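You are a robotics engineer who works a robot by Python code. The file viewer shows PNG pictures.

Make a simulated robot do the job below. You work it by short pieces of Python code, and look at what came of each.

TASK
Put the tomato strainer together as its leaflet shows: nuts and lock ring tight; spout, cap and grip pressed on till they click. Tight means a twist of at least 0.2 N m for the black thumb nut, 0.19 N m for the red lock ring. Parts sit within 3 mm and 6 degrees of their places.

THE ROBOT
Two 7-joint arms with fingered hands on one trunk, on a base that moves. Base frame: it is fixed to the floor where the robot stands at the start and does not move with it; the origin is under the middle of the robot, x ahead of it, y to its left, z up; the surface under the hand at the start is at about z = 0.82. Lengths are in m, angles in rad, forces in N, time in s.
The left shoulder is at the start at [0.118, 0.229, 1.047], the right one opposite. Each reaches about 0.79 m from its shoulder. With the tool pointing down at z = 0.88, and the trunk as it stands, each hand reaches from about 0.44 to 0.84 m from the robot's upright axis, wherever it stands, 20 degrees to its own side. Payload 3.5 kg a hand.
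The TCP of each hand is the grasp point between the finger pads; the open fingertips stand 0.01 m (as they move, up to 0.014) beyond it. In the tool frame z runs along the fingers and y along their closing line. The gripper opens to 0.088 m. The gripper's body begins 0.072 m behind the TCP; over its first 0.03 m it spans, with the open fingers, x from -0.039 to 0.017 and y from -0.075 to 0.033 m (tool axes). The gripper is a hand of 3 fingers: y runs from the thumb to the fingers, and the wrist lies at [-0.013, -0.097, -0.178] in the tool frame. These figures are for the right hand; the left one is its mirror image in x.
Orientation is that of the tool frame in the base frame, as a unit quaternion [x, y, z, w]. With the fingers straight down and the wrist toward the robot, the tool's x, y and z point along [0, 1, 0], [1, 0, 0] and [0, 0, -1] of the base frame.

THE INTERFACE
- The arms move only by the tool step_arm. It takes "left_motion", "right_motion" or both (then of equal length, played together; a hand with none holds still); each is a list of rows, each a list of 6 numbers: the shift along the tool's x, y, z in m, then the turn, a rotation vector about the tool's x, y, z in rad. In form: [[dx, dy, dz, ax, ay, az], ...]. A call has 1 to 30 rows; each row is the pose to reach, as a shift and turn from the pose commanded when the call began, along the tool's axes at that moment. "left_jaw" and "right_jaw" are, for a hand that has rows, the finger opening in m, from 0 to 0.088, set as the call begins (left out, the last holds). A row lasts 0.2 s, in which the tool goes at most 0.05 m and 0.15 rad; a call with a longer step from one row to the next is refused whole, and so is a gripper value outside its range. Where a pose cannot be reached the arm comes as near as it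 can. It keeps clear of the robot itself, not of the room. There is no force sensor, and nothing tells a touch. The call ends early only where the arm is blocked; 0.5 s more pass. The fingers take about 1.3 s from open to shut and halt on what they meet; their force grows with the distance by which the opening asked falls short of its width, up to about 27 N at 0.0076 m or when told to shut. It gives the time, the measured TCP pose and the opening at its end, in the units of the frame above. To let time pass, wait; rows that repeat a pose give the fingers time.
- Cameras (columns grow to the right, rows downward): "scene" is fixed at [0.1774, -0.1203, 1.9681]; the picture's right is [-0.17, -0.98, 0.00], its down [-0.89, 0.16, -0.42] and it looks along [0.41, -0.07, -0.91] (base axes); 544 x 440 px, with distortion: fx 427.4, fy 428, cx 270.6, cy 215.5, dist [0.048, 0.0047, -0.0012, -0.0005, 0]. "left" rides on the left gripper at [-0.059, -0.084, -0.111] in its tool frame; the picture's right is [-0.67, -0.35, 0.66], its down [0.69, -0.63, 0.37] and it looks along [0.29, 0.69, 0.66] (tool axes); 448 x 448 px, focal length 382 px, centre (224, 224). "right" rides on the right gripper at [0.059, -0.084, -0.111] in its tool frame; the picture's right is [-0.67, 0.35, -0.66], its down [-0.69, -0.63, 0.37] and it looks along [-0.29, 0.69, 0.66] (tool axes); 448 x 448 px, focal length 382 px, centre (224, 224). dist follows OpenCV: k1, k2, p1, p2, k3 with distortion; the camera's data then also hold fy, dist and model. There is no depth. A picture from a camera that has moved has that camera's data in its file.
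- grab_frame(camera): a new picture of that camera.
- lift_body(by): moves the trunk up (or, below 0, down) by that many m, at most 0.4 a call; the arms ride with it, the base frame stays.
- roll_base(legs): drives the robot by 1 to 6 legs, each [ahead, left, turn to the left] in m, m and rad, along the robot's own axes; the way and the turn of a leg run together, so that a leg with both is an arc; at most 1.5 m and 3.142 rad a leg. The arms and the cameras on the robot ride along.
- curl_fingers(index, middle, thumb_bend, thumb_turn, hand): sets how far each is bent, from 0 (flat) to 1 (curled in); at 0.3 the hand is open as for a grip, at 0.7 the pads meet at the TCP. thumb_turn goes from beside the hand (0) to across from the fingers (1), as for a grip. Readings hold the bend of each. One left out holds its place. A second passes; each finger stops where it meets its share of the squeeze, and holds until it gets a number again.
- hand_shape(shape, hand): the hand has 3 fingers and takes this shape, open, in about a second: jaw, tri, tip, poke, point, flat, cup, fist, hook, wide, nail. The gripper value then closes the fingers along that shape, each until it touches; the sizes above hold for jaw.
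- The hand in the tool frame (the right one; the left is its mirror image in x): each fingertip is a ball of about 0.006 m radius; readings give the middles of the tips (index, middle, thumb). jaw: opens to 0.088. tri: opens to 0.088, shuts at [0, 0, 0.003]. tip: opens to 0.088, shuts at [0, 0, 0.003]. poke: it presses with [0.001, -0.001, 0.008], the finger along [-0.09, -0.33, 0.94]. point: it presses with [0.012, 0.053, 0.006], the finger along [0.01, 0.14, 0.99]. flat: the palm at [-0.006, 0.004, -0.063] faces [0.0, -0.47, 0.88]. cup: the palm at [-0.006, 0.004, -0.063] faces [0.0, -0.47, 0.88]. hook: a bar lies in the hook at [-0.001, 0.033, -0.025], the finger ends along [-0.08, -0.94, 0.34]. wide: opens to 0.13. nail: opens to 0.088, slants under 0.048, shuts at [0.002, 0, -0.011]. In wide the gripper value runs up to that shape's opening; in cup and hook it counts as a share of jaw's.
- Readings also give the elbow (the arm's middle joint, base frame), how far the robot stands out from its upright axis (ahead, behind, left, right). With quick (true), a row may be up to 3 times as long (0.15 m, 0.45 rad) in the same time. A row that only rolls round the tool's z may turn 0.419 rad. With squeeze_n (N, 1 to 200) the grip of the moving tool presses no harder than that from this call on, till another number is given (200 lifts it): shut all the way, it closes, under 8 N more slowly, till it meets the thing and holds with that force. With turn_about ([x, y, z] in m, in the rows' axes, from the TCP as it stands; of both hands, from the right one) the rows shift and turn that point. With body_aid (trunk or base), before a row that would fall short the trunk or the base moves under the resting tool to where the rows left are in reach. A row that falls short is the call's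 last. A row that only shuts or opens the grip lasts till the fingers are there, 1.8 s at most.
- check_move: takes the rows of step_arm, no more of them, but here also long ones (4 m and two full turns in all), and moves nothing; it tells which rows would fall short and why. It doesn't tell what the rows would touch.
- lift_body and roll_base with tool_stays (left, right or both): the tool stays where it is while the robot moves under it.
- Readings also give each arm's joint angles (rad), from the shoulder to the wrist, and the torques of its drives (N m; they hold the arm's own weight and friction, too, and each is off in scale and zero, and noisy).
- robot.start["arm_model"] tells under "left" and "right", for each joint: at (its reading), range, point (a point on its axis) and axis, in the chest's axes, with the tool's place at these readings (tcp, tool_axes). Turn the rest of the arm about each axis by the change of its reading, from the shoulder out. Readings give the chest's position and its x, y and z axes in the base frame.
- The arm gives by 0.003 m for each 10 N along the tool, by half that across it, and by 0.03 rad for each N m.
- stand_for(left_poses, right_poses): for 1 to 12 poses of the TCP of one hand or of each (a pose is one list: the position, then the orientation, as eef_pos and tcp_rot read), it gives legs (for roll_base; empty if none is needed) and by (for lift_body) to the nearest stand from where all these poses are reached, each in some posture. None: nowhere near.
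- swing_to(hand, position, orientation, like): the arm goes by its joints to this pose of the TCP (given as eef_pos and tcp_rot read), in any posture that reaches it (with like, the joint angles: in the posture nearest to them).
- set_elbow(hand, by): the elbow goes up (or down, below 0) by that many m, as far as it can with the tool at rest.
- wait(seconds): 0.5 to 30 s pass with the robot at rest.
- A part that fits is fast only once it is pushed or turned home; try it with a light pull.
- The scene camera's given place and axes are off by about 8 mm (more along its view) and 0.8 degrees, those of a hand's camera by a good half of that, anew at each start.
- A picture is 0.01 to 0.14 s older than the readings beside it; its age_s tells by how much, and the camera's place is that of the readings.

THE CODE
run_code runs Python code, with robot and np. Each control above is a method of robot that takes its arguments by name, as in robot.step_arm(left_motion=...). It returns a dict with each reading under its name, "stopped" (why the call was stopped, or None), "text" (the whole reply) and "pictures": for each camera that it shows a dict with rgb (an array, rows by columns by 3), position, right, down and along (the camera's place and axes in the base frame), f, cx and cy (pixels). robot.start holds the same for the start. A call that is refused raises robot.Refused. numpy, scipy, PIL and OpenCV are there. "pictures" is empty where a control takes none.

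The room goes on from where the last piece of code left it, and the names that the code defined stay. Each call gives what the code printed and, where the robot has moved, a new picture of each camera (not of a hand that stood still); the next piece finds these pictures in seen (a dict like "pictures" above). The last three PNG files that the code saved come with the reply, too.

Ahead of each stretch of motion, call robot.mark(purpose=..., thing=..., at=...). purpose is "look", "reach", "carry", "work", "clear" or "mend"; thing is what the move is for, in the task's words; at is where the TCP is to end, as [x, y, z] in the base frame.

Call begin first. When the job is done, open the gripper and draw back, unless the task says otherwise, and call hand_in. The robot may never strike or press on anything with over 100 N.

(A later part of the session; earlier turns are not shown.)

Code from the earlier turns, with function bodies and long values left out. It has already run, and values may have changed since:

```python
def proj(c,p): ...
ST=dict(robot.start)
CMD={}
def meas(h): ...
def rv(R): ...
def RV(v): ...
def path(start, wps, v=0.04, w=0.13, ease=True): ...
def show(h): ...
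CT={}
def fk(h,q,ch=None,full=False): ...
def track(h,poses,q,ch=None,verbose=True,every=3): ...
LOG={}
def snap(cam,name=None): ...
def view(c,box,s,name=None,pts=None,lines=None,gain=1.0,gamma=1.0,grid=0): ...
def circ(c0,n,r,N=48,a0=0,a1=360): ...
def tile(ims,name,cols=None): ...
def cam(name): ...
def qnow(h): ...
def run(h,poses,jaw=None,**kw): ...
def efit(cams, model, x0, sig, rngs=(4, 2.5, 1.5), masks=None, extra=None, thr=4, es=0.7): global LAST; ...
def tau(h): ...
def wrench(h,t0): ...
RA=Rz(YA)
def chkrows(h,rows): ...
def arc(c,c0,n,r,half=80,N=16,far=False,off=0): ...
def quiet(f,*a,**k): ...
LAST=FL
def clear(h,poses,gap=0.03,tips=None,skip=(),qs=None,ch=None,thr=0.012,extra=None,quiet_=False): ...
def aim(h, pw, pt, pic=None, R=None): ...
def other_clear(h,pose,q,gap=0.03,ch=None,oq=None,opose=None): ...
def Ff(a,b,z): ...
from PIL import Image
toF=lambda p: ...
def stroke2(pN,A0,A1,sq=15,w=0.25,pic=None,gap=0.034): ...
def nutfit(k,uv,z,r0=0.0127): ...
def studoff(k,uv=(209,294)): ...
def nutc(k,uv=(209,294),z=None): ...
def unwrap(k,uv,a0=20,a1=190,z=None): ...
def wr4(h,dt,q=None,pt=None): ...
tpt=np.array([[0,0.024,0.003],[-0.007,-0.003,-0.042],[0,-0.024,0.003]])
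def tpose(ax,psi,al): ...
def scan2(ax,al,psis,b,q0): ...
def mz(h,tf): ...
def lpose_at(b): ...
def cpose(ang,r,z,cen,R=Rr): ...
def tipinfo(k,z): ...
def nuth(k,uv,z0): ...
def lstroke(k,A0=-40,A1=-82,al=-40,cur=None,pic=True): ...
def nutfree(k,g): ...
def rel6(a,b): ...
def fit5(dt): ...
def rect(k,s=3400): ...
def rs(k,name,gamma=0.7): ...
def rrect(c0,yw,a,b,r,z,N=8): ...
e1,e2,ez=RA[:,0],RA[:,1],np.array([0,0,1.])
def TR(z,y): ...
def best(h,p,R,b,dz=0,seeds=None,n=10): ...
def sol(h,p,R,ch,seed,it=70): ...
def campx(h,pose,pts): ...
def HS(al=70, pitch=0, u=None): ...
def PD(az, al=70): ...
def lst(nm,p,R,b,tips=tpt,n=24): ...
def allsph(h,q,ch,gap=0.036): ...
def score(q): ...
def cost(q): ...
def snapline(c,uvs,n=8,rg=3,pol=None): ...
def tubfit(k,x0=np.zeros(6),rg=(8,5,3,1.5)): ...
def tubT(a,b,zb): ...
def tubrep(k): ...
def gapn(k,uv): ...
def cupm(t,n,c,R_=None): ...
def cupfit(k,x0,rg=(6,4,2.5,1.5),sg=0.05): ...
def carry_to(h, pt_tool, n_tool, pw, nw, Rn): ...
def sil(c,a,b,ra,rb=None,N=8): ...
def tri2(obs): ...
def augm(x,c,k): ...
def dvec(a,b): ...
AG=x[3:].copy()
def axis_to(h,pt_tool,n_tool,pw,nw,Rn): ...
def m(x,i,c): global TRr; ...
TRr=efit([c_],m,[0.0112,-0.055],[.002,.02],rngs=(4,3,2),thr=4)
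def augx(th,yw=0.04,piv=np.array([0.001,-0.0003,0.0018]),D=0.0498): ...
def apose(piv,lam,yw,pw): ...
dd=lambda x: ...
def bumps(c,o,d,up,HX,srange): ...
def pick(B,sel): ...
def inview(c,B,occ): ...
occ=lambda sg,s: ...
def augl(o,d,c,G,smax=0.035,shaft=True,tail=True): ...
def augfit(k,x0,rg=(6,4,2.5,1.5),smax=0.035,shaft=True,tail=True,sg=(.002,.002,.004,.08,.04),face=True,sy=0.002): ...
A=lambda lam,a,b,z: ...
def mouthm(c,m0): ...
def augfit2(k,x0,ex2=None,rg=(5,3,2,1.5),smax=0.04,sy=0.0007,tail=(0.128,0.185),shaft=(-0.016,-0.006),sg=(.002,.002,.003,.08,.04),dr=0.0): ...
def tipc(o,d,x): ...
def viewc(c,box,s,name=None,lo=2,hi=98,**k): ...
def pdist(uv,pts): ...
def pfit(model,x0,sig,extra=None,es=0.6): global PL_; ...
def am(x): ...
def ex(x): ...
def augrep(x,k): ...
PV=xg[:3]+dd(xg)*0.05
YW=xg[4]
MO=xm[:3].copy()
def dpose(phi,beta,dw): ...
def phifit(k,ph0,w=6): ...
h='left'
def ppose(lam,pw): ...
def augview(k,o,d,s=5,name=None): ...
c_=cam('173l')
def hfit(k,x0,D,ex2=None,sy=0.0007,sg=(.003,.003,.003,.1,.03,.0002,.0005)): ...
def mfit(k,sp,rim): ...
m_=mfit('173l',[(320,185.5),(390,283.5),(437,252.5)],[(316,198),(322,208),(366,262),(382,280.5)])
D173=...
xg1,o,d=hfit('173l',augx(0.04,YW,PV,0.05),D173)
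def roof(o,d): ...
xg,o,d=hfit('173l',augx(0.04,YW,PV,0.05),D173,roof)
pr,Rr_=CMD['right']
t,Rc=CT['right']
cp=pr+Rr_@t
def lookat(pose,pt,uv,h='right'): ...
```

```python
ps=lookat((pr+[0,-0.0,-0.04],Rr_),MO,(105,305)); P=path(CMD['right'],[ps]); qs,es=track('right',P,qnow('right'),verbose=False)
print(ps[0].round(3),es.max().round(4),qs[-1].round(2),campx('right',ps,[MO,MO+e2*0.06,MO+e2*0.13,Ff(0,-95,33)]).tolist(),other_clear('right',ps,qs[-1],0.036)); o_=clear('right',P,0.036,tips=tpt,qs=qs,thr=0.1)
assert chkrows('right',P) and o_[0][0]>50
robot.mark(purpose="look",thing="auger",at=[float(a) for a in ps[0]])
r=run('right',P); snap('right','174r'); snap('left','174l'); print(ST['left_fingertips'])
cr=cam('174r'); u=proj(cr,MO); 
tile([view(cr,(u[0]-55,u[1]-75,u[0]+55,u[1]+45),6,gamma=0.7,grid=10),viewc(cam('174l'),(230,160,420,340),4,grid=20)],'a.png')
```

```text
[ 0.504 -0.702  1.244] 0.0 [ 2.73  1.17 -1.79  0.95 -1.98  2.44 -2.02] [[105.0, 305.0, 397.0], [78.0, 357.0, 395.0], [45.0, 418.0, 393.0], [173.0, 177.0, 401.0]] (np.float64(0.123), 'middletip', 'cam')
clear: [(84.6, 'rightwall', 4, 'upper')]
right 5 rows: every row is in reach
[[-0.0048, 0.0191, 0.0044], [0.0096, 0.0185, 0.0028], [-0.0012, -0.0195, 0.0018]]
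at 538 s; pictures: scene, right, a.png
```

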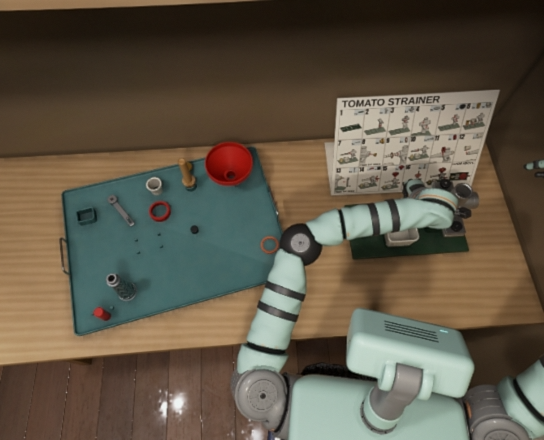

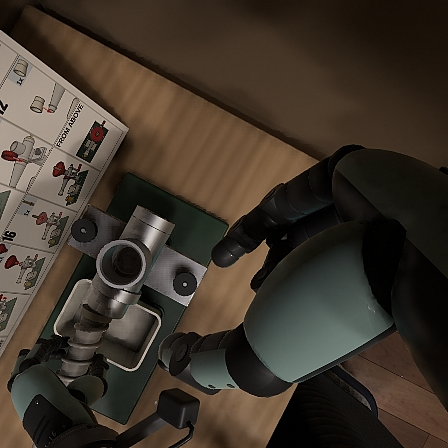

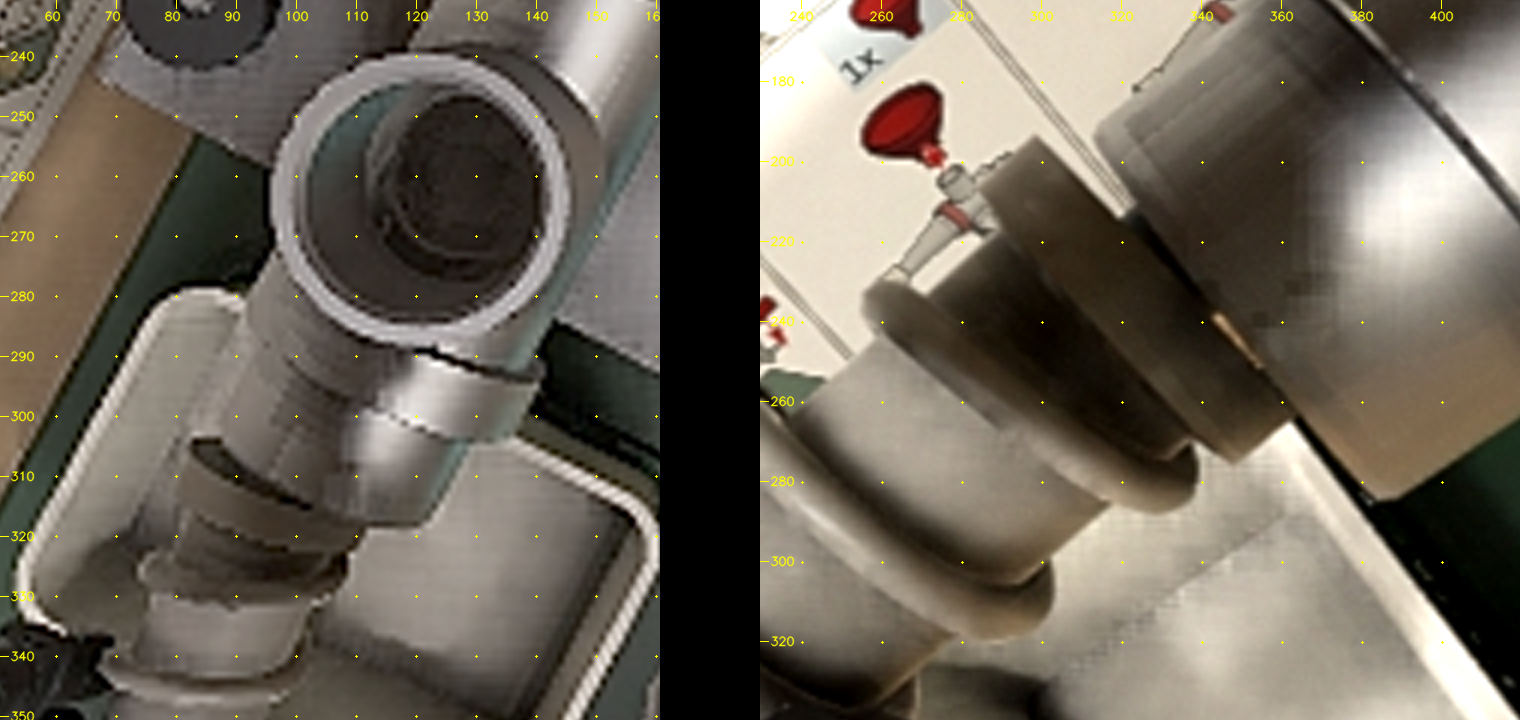

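```python
def fixoff(k,g=np.zeros(3),rg=(3,2,1.5),show_=False):
    # offset of the housing as seen in picture k (right camera from above)
    c=cam(k)
    def m(x,i,c): return [circ(Ff(0,0,90)+x,ez,0.0217,32),circ(Ff(-62,0,17.3)+x,ez,0.0128,24),circ(Ff(62,0,17.3)+x,ez,0.0128,24)]
    return quiet(efit,[c],m,g,[.003,.003,.001],rngs=rg,thr=5)
fo=fixoff('174r'); print(RA.T@fo*1000); Lf=LAST[0][1]
def twofit(kl,kr,DL,DR,ml,fo,x0,sy=0.001):
    cl,cr=cam(kl),cam(kr); p,R=LOG[kl]['tool']; tp=LOG[kl]['tips']; ym=((tp[0,1]+tp[1,1])/2+tp[2,1])/2; sh=(Ff(0,57.5,33)+fo)-ml
    def M(c_,o,d,x):
        P=lambda s:o+d*s; rt=lambda s:TRr[0]+TRr[1]*(s-0.12)+0.0004+x[6]
        return dict(side=sil(c_,P(-0.002),P(0.009),AG[0]+x[5]),arc=arc(c_,P(0),d,AG[0]+x[5],88,40),shaft=sil(c_,P(-0.024),P(0),AG[2]+x[5]),core=sil(c_,P(0.005),P(0.08),AG[3]+x[5]),tail=sil(c_,P(0.09),P(0.18),rt(0.09),rt(0.18)))
    def am(x):
        o,d=p+R@x[:3],R@dd(x); a=M(cl,o,d,x); b=M(cr,o+sh,d,x); return [(cl,a[n],v) for n,v in DL.items()]+[(cr,b[n],v) for n,v in DR.items()]
    x=pfit(am,np.r_[x0[:5],-0.0001,0],(.003,.003,.003,.1,.1,.0002,.0005),lambda x:[((x[:3]+dd(x)*0.05)[1]-ym-0.0006)/sy]); o,d=augrep(x,kl); print('disc rel mouth',(RA.T@(o-ml)*1000).round(1)); return x,o,d
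m_=mfit('174l',[(318,187.5),(388,284.3),(418,265.5)],[(315,198),(322,209),(364,263),(382,283)])
DL=dict(side=[(285.5,206),(298.5,193),(348,275),(362,265)],arc=[(305,199),(313,207),(320,214),(344,240),(355,253)],core=[(273,231),(288,218),(240,263),(258,245),(299,303),(317,286.5),(268,327),(277,319.5)])
DR=dict(side=[(80.5,310),(82.5,304.5),(108.5,324.5),(111,319)],core=[(79.5,322),(81,316),(75.5,331),(73.5,338),(102.5,333),(99.5,342)])
xg,o,d=twofit('174l','174r',DL,DR,m_,fo,xg1)
view(cr,(40,215,200,380),6,'a.png',gamma=0.7,lines=[l for c,ls,_ in PL_ if c['hand']=='right' for l in ls]+[(l,1) for l in Lf]+[(proj(cr,l),2) for l in sil(cr,Ff(0,57.5,33)+fo,Ff(0,40,33)+fo,0.0202)+[arc(cr,Ff(0,57.5,33)+fo,e2,0.0202,90)]]);
```

```text
[-1.0955 -0.4593  0.3257]
pfit [ 0.5791 -0.6104  0.9893] sd [0.0004 0.0002 0.0007] rms 1.33
mouth [ 0.3 58.5 32.3]
pfit [-0.0473  0.0033  0.0095  0.1379 -0.0613 -0.      0.    ] sd [0.0004 0.0004 0.0006 0.0236 0.014  0.0001 0.0005] rms 1.64
174l t 538.2 phi -7.9 yaw -3.5 pivot [2.2 0.2 2.6] disc [ 6.5 60.7 34.5] tip [12.2  9.  32.5] beta -2.2 side -6.4
disc rel mouth [6.2 2.2 2.2]
at 538 s; pictures: a.png
```

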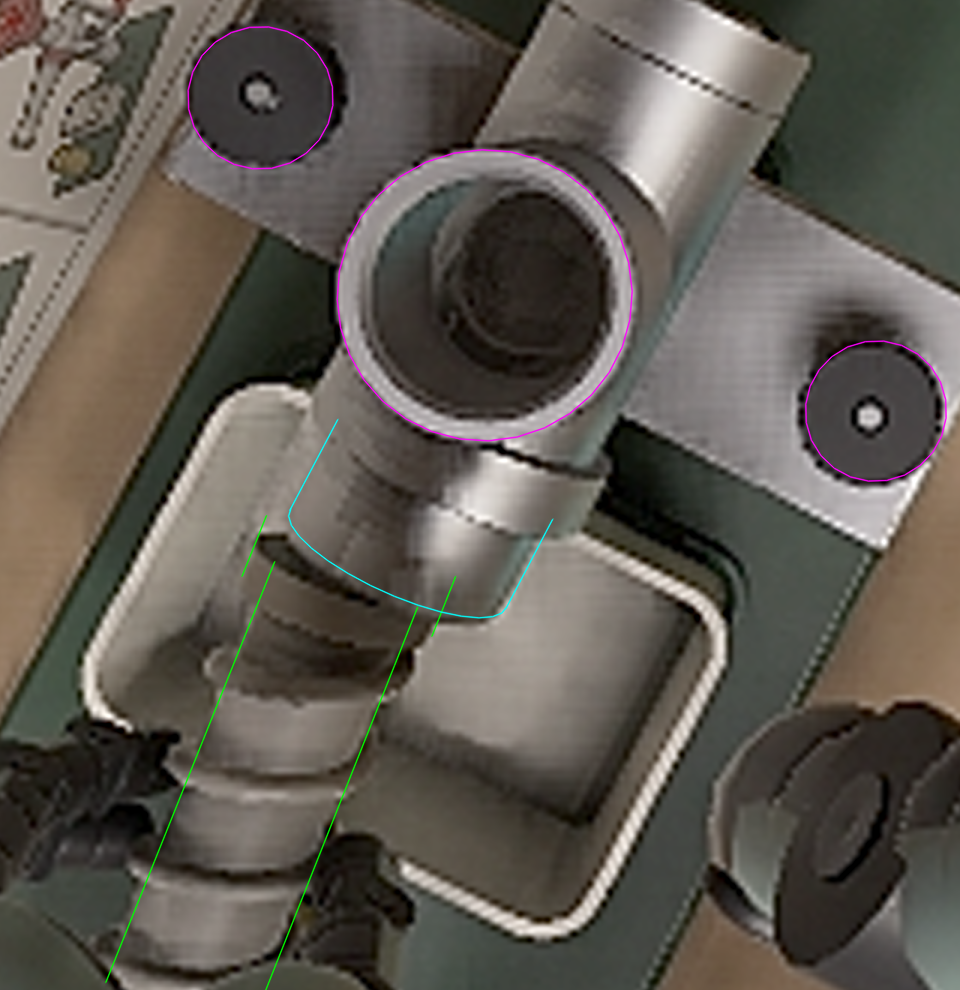

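```python
h='left'
def amove(x,rel_,beta,side,ml,creep=0.0):
    # command that brings the disc to mouth+rel_ (mm), with tilt beta and side angle; x = auger in tool
    x=np.array(x,float); pv=x[:3]+dd(x)*0.05; x[3]-=np.radians(creep); x[:3]=pv-dd(x)*0.05
    pm,Rm=meas(h); dw=RA@np.array([np.sin(np.radians(side)),np.cos(np.radians(beta)),-np.sin(np.radians(beta))]); dw/=np.linalg.norm(dw)
    _,Rn=carry_to(h,x[:3],dd(x),ml,dw,Rm); return aim(h,ml+RA@np.array(rel_)*1e-3,x[:3],R=Rn@Rm.T@CMD[h][1])
P=[amove(xg,(3,5,0),-4,-3,m_,0.5),amove(xg,(0,4.5,-2.5),-7,0,m_,2.0)]; assert chkrows(h,P)
robot.mark(purpose="mend",thing="auger",at=[float(a) for a in P[-1][0]])
r=run(h,P); snap('right','175r'); snap('left','175l'); t0=tau(h); print(ST['t'],ST['left_fingertips'])
cr=cam('175r'); u=proj(cr,MO); 
tile([view(cr,(60,280,140,370),9,gamma=0.7,grid=10),viewc(cam('175l'),(230,160,410,340),4.5,grid=20)],'a.png')
```

```text
left 2 rows: every row is in reach
539.1 [[-0.0048, 0.0191, 0.0044], [0.0104, 0.0194, 0.004], [0.001, -0.0201, 0.0025]]
at 539 s; pictures: scene, left, a.png
```

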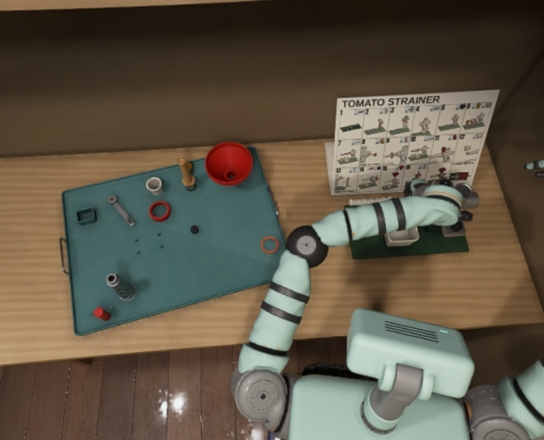

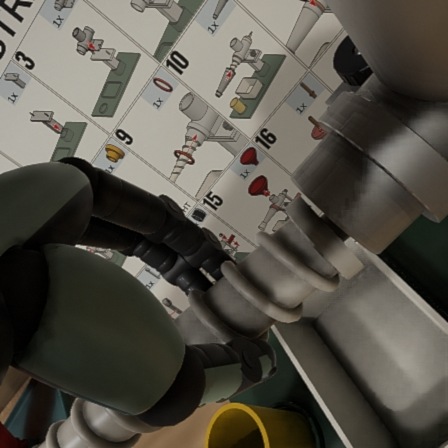

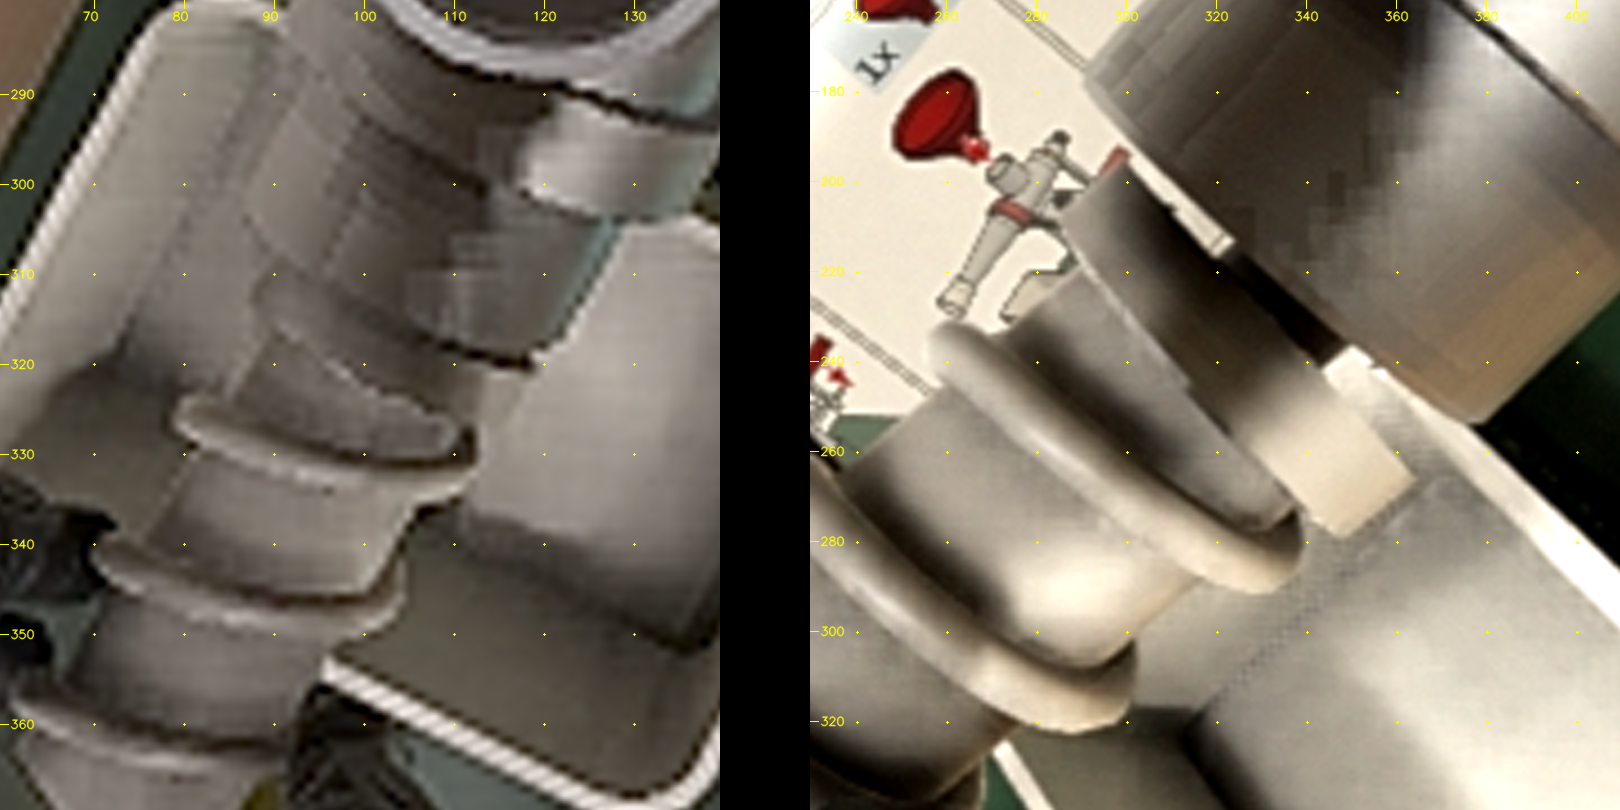

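```python
cl,cr=cam('175l'),cam('175r')
viewc(cl,(200,120,448,368),4,'a.png',grid=20)
p,R=LOG['175l']['tool']
o=p+R@xg[:3]
print(proj(cr,[o,m_]))
u=proj(cr,[o])[0]
viewc(cr,(u[0]-60,u[1]-60,u[0]+60,u[1]+60),8,'b.png',grid=10)
Image.fromarray(cl['rgb']).resize((896,896)).save('c.png')
show('left')
```

```text
[[104.9317 311.6051]
 [104.6287 308.683 ]]
Traceback (most recent call last):
  File "code307", line 7, in <module>
    viewc(cr,(u[0]-60,u[1]-60,u[0]+60,u[1]+60),8,'b.png',grid=10)
              ~^^^
IndexError: invalid index to scalar variable.
at 539 s; pictures: a.png
```

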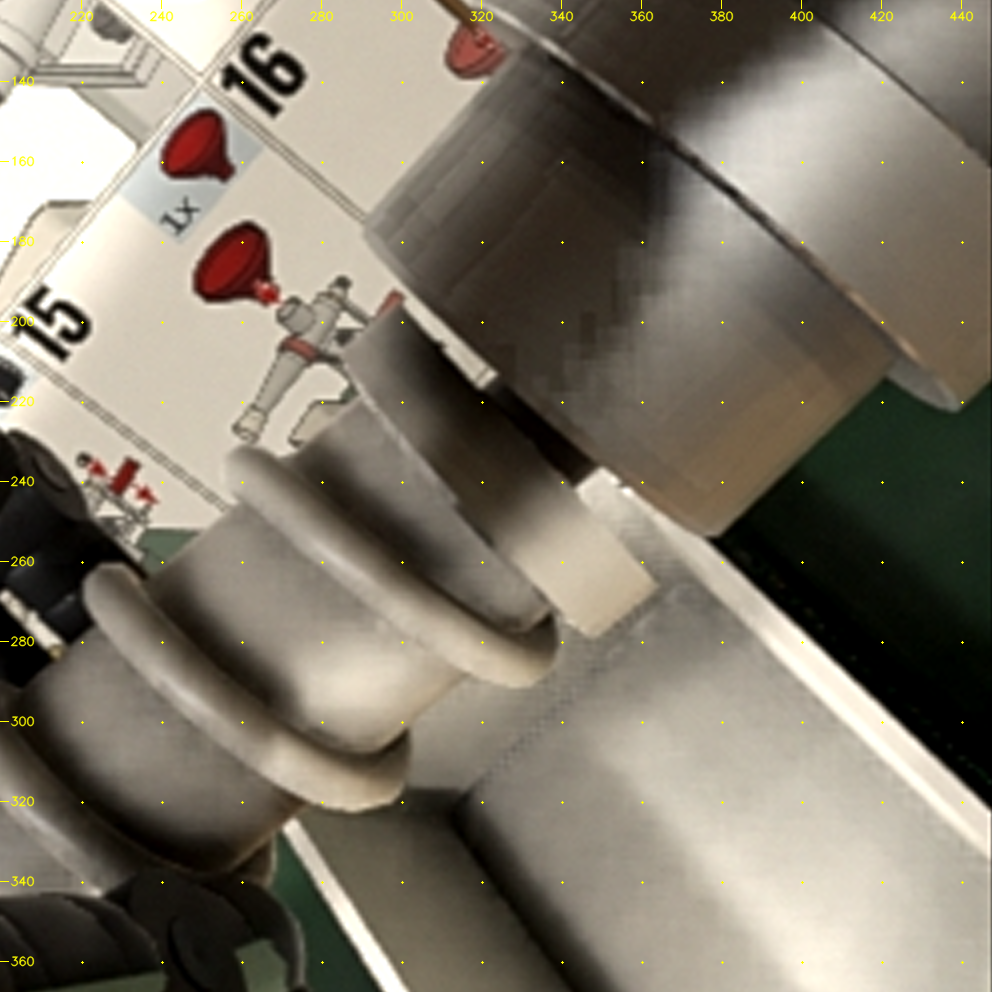

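```python
u=proj(cr,[o,m_])[0]
viewc(cr,(u[0]-60,u[1]-60,u[0]+60,u[1]+60),8,'b.png',grid=10)
Image.fromarray(cl['rgb']).resize((896,896)).save('c.png')
Image.fromarray(cr['rgb']).resize((896,896)).save('a.png')
show('left')
```

```text
left t 539.1 pos [ 0.5835 -0.5595  0.9956] err [-1.0711 -2.4988  0.2853] rot err [ 0.0666  0.1745 -0.061 ] gap 0.0215 
   q [2.176, 0.321, -1.243, 1.126, 1.845, -1.991, 2.005] tau [15.04, 6.57, 5.32, -1.11, -0.53, -0.09, 0.03]
at 539 s; pictures: b.png, c.png, a.png
```

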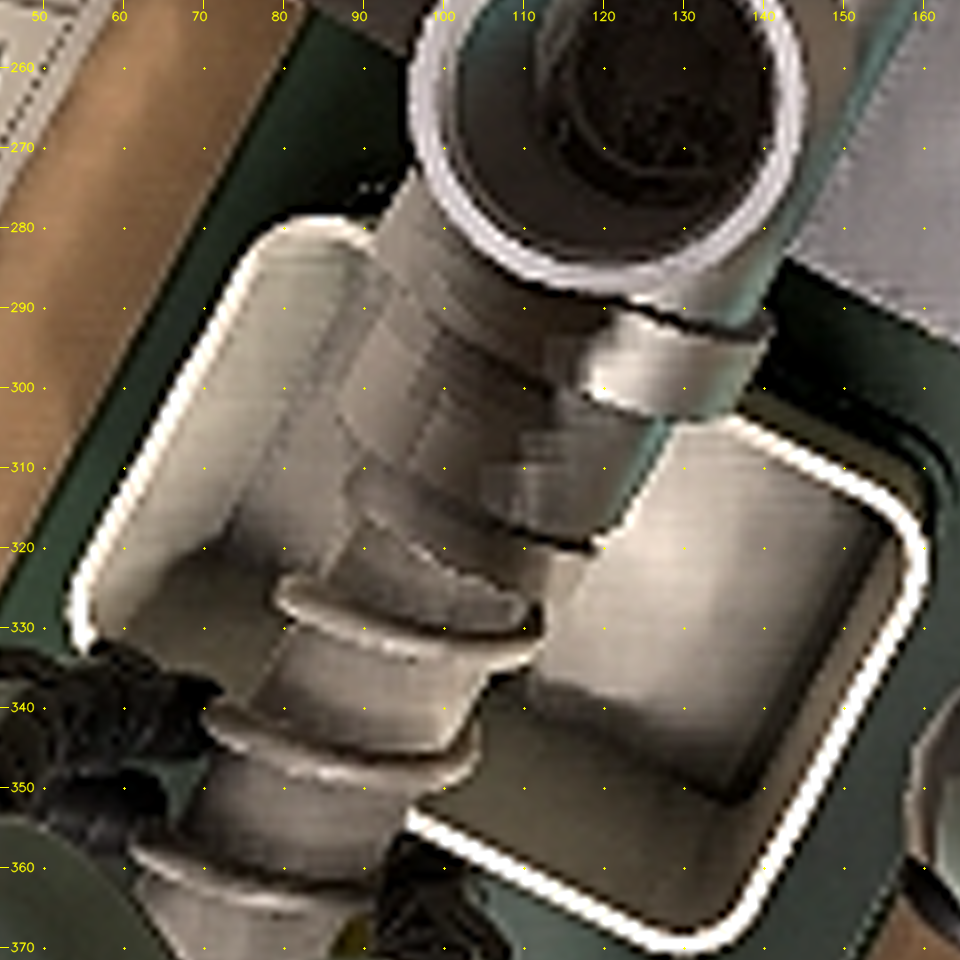

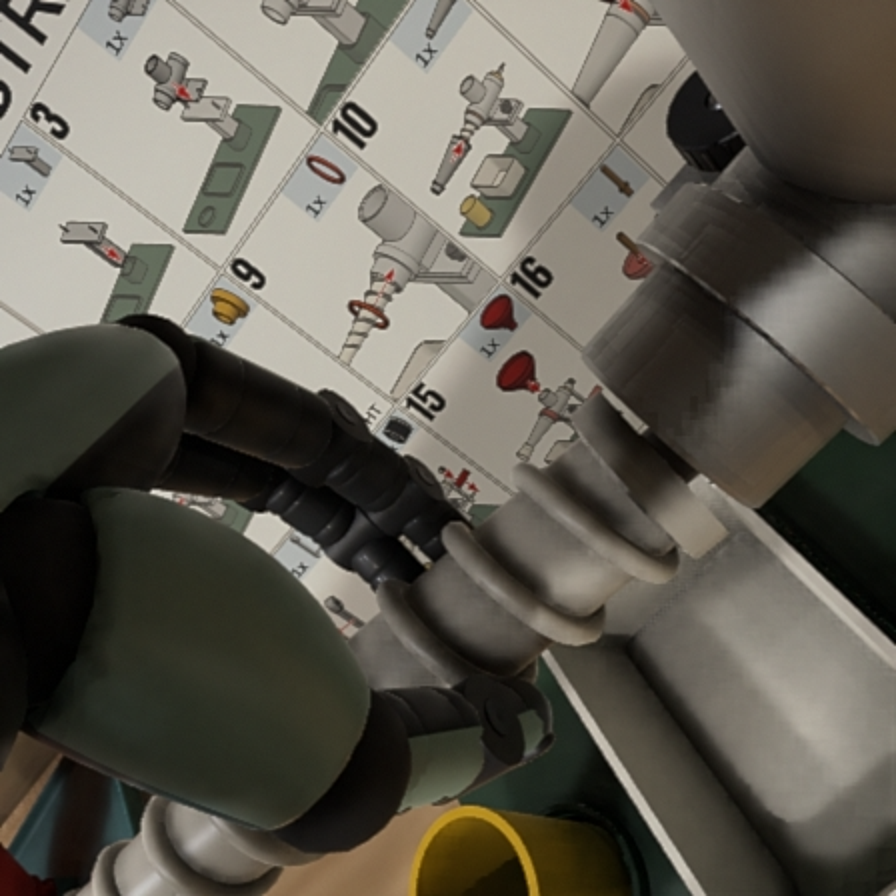

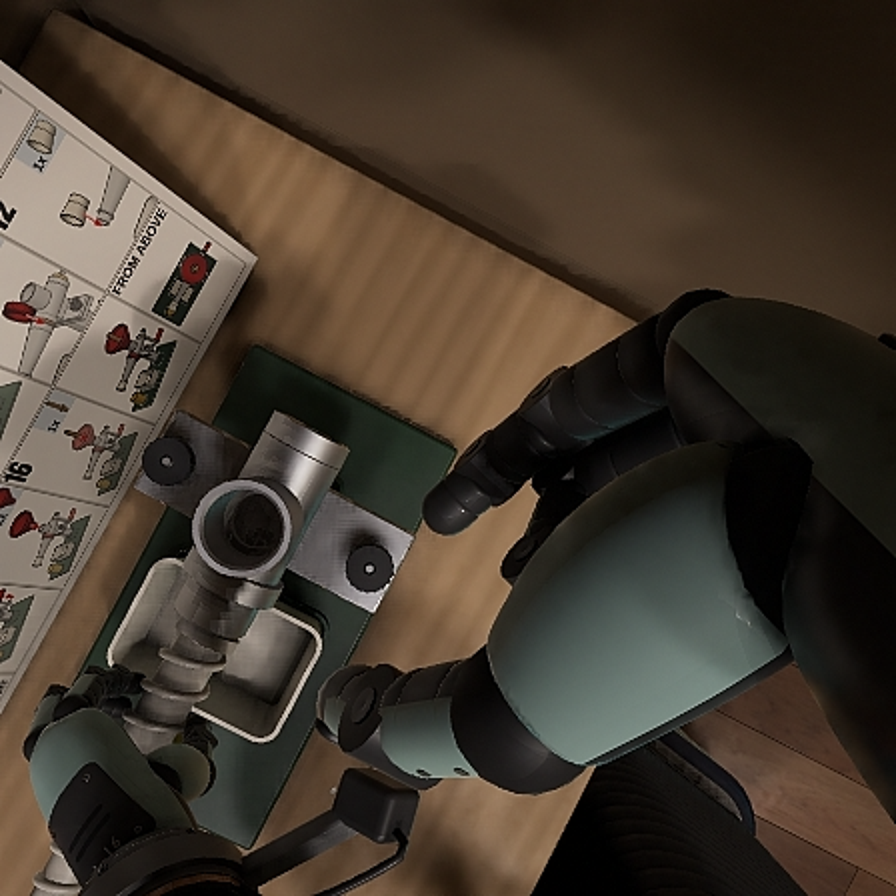

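```python
m_=mfit('175l',[(296,169),(311,151),(381,253),(408,225)],[(292,180),(324,213),(355,241),(374,252.5)])
DL=dict(side=[(286,206),(299,196.5),(348,278.5),(362.5,267)],arc=[(310,206),(322,217),(344,241)],core=[(274,234),(289,222),(238,262),(257,246),(299,304),(316,289)])
DR=dict(side=[(88,311.5),(113,329),(116.5,323.5)],core=[(87,320),(81,331),(78,337),(71,346),(105,337.5),(101,344),(95,354)])
xg,o,d=twofit('175l','175r',DL,DR,m_,fo,xg)
sh=(Ff(0,57.5,33)+fo)-m_
P=lambda s:o+d*s
viewc(cl,(200,120,448,368),4,'a.png',lines=[proj(cl,circ(P(0),d,0.0165,48)),proj(cl,circ(P(0.007),d,0.0165,48)),(proj(cl,circ(m_,e2,0.0171,48)),1),(proj(cl,circ(m_,e2,0.0202,48)),1),(proj(cl,circ(P(.05),d,0.0126,48)),2)])
viewc(cr,(u[0]-60,u[1]-60,u[0]+60,u[1]+60),8,'b.png',lines=[proj(cr,circ(P(0)+sh,d,0.0165,48)),proj(cr,circ(P(0.007)+sh,d,0.0165,48)),(proj(cr,circ(m_+sh,e2,0.0202,48)),1),(proj(cr,circ(P(.05)+sh,d,0.0126,48)),2)])
print(LOG['175l']['tips'])
```

```text
pfit [ 0.5788 -0.6103  0.9882] sd [0.0004 0.0001 0.0006] rms 1.22
mouth [-0.  58.5 31.2]
pfit [-0.0462  0.0034  0.0112  0.1803 -0.0586  0.0001  0.    ] sd [0.0006 0.0005 0.0007 0.0277 0.017  0.0001 0.0005] rms 1.54
175l t 539.1 phi -10.3 yaw -3.4 pivot [2.9 0.5 2.3] disc [-0.7 63.5 26.2] tip [-1.2 12.6 15.5] beta -11.7 side 0.5
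disc rel mouth [-0.7  5.  -5. ]
[[-0.0048  0.0191  0.0044]
 [ 0.0104  0.0194  0.004 ]
 [ 0.001  -0.0201  0.0025]]
at 539 s; pictures: a.png, b.png
```

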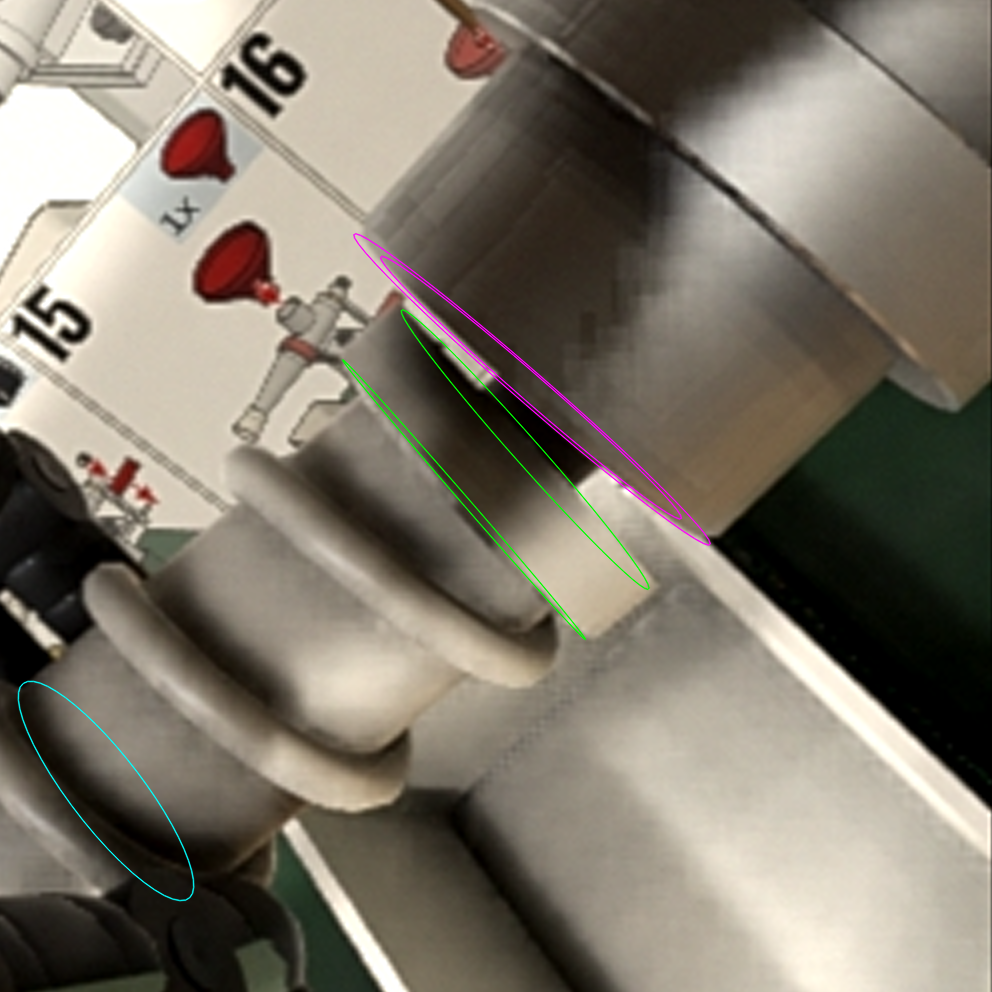

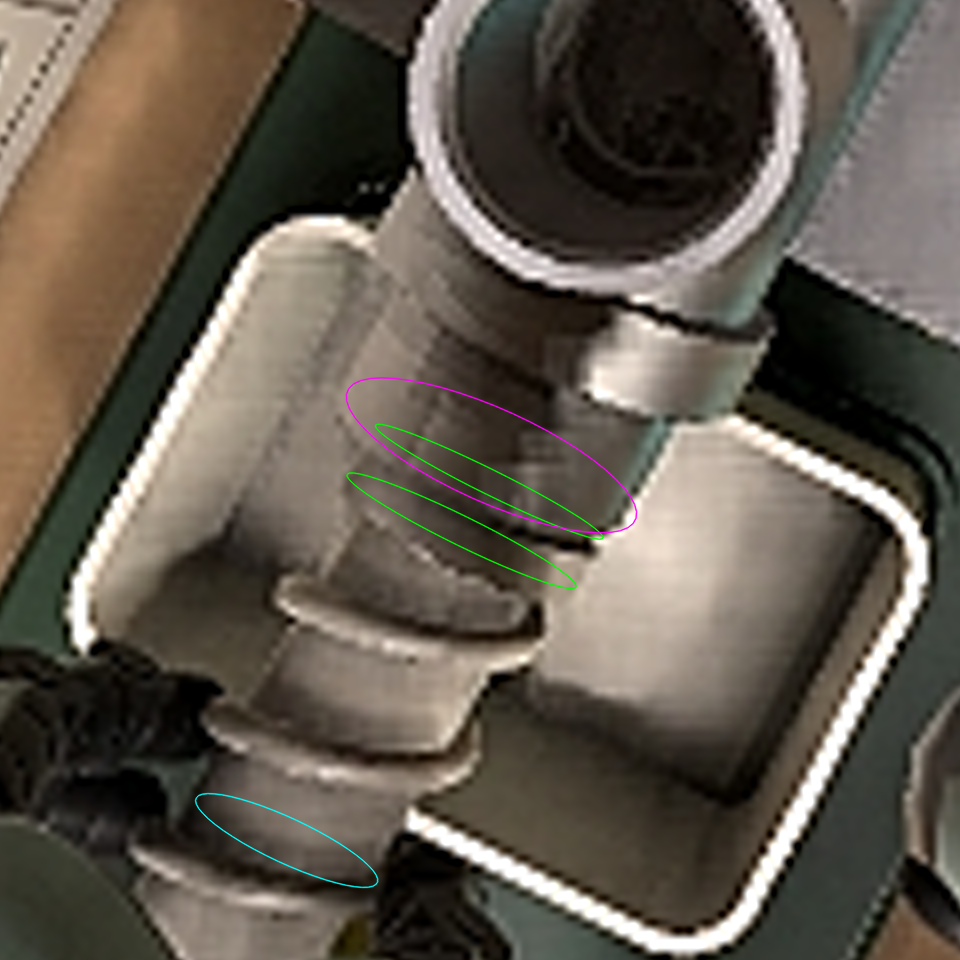

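```python
h='left'
t0=tau(h)
w=[amove(xg,r_,b_,0,m_) for r_,b_ in [((0,3.0,-2.8),-10),((0,1.2,-1.8),-9),((0,0.2,-0.6),-8.5),((0,-0.6,0.5),-8),((0,-2,0.8),-7.5),((0,-3.5,0.8),-7)]]
print(chkrows(h,w) if False else '')
for p_,R_ in w: print(toF(p_).round(1))
robot.mark(purpose='carry',thing='auger',at=[float(a) for a in w[-1][0]])
r=run(h,w); show(h); print(wrench(h,t0).round(2))
snap('left','176l'); snap('right','176r')
cl,cr=cam('176l'),cam('176r')
viewc(cl,(200,120,448,368),4,'a.png',grid=20)
viewc(cr,(u[0]-60,u[1]-60,u[0]+60,u[1]+60),8,'b.png',grid=10)
```

```text
[  0.1 110.5  39.1]
[  0.1 108.9  39.3]
[  0.1 108.   40.1]
[  0.1 107.3  40.8]
[  0.1 106.   40.6]
[  0.1 104.6  40.2]
left t 540.5 pos [ 0.5829 -0.5657  0.9979] err [-1.1058 -1.1156  0.66  ] rot err [-0.1602 -0.1882 -0.0286] gap 0.0213 
   q [2.159, 0.347, -1.222, 1.176, 1.794, -1.927, 2.042] tau [15.54, 5.8, 5.75, -0.79, -0.42, 0.26, 0.05]
[ 0.59  1.8  -0.4  -0.   -0.02  0.04]
at 541 s; pictures: scene, left, a.png, b.png
```

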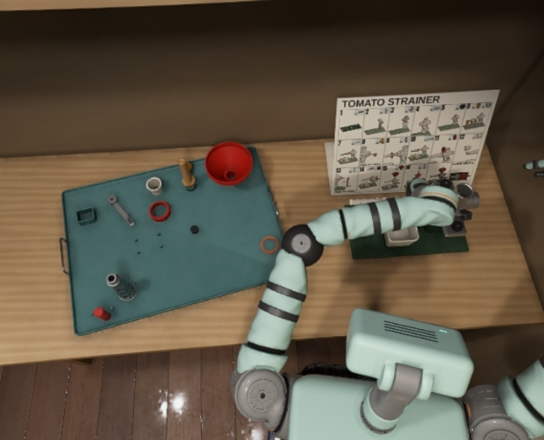

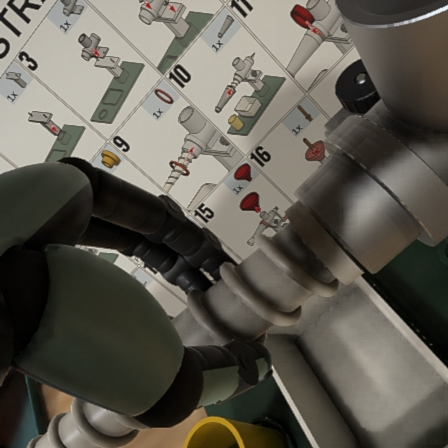

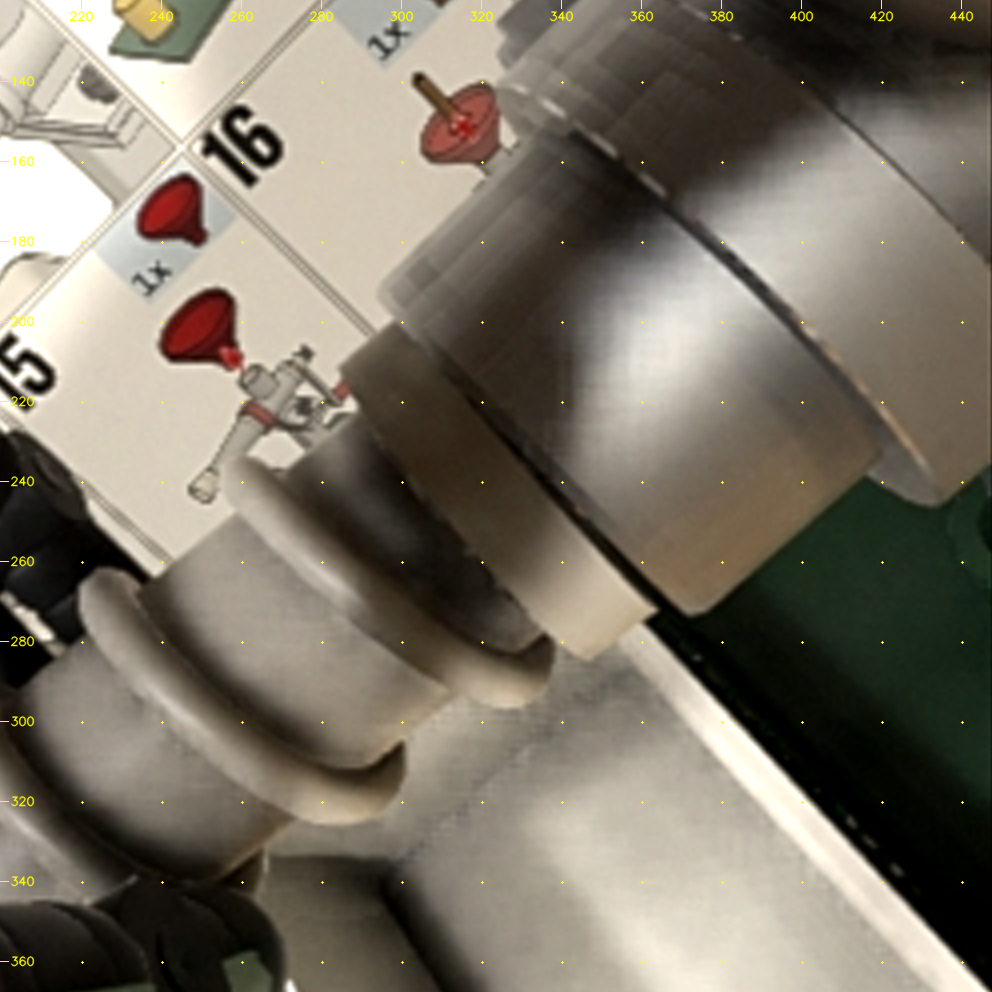

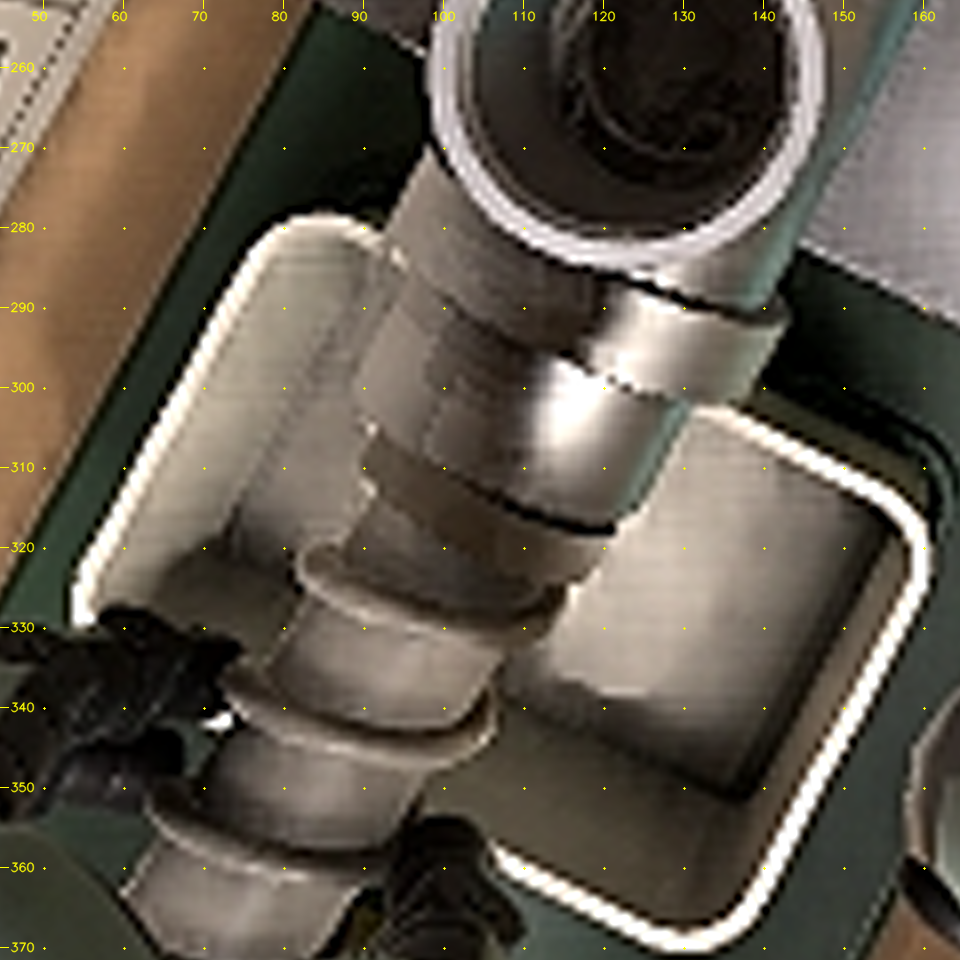

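```python
fo=fixoff('176r',fo); print(fo)
m_=mfit('176l',[(296,188),(312,173),(328,160),(378,271),(396,256),(414,241)],[(306,207),(322,222),(341,242),(360,264)])
DL=dict(side=[(286,211),(297,201),(349,284),(363,274)],arc=[(346,256),(361,270)],core=[(272,236),(287,226),(238,262),(256,250),(298,306),(311,296)])
DR=dict(side=[(89.5,309.5),(91,306.5),(117.5,323.5),(119.5,320)],core=[(88,318.5),(83,327.5),(80,332.5),(73,344),(106.5,335),(97,352)])
xg,o,d=twofit('176l','176r',DL,DR,m_,fo,xg)
sh=(Ff(0,57.5,33)+fo)-m_
P=lambda s:o+d*s
viewc(cl,(260,150,420,310),6,'a.png',lines=[proj(cl,circ(P(0),d,0.0165,48)),proj(cl,circ(P(0.007),d,0.0165,48)),(proj(cl,circ(m_,e2,0.0171,48)),1),(proj(cl,circ(m_,e2,0.0202,48)),1),(proj(cl,circ(P(.05),d,0.0126,48)),2)],grid=20)
viewc(cl,(260,150,420,310),6,'c.png',gamma=0.6,grid=20)
viewc(cr,(u[0]-40,u[1]-40,u[0]+40,u[1]+40),12,'b.png',lines=[proj(cr,circ(P(0)+sh,d,0.0165,48)),proj(cr,circ(P(0.007)+sh,d,0.0165,48)),(proj(cr,circ(m_+sh,e2,0.0202,48)),1),(proj(cr,circ(P(.05)+sh,d,0.0126,48)),2)])
print(LOG['176l']['tips'], toF(cl['position']))
```

```text
[-0.0007 -0.0022  0.0002]
pfit [ 0.5777 -0.6127  0.9891] sd [0.0003 0.0002 0.0006] rms 1.60
mouth [-0.9 56.  32.1]
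pfit [-0.0455  0.0001  0.0085  0.1579 -0.0064 -0.      0.    ] sd [0.0005 0.0005 0.0007 0.0265 0.0143 0.0001 0.0005] rms 1.17
176l t 540.5 phi -9.0 yaw -0.4 pivot [ 3.9 -0.3  0.7] disc [-3.4 57.5 35.2] tip [-6.   5.8 30.2] beta -5.5 side 2.9
disc rel mouth [-2.5  1.4  3.1]
[[-0.0048  0.0191  0.0044]
 [ 0.0095  0.0203  0.0037]
 [ 0.0011 -0.0201  0.0016]] [-80.3243  52.0025 152.0356]
at 541 s; pictures: a.png, c.png, b.png
```

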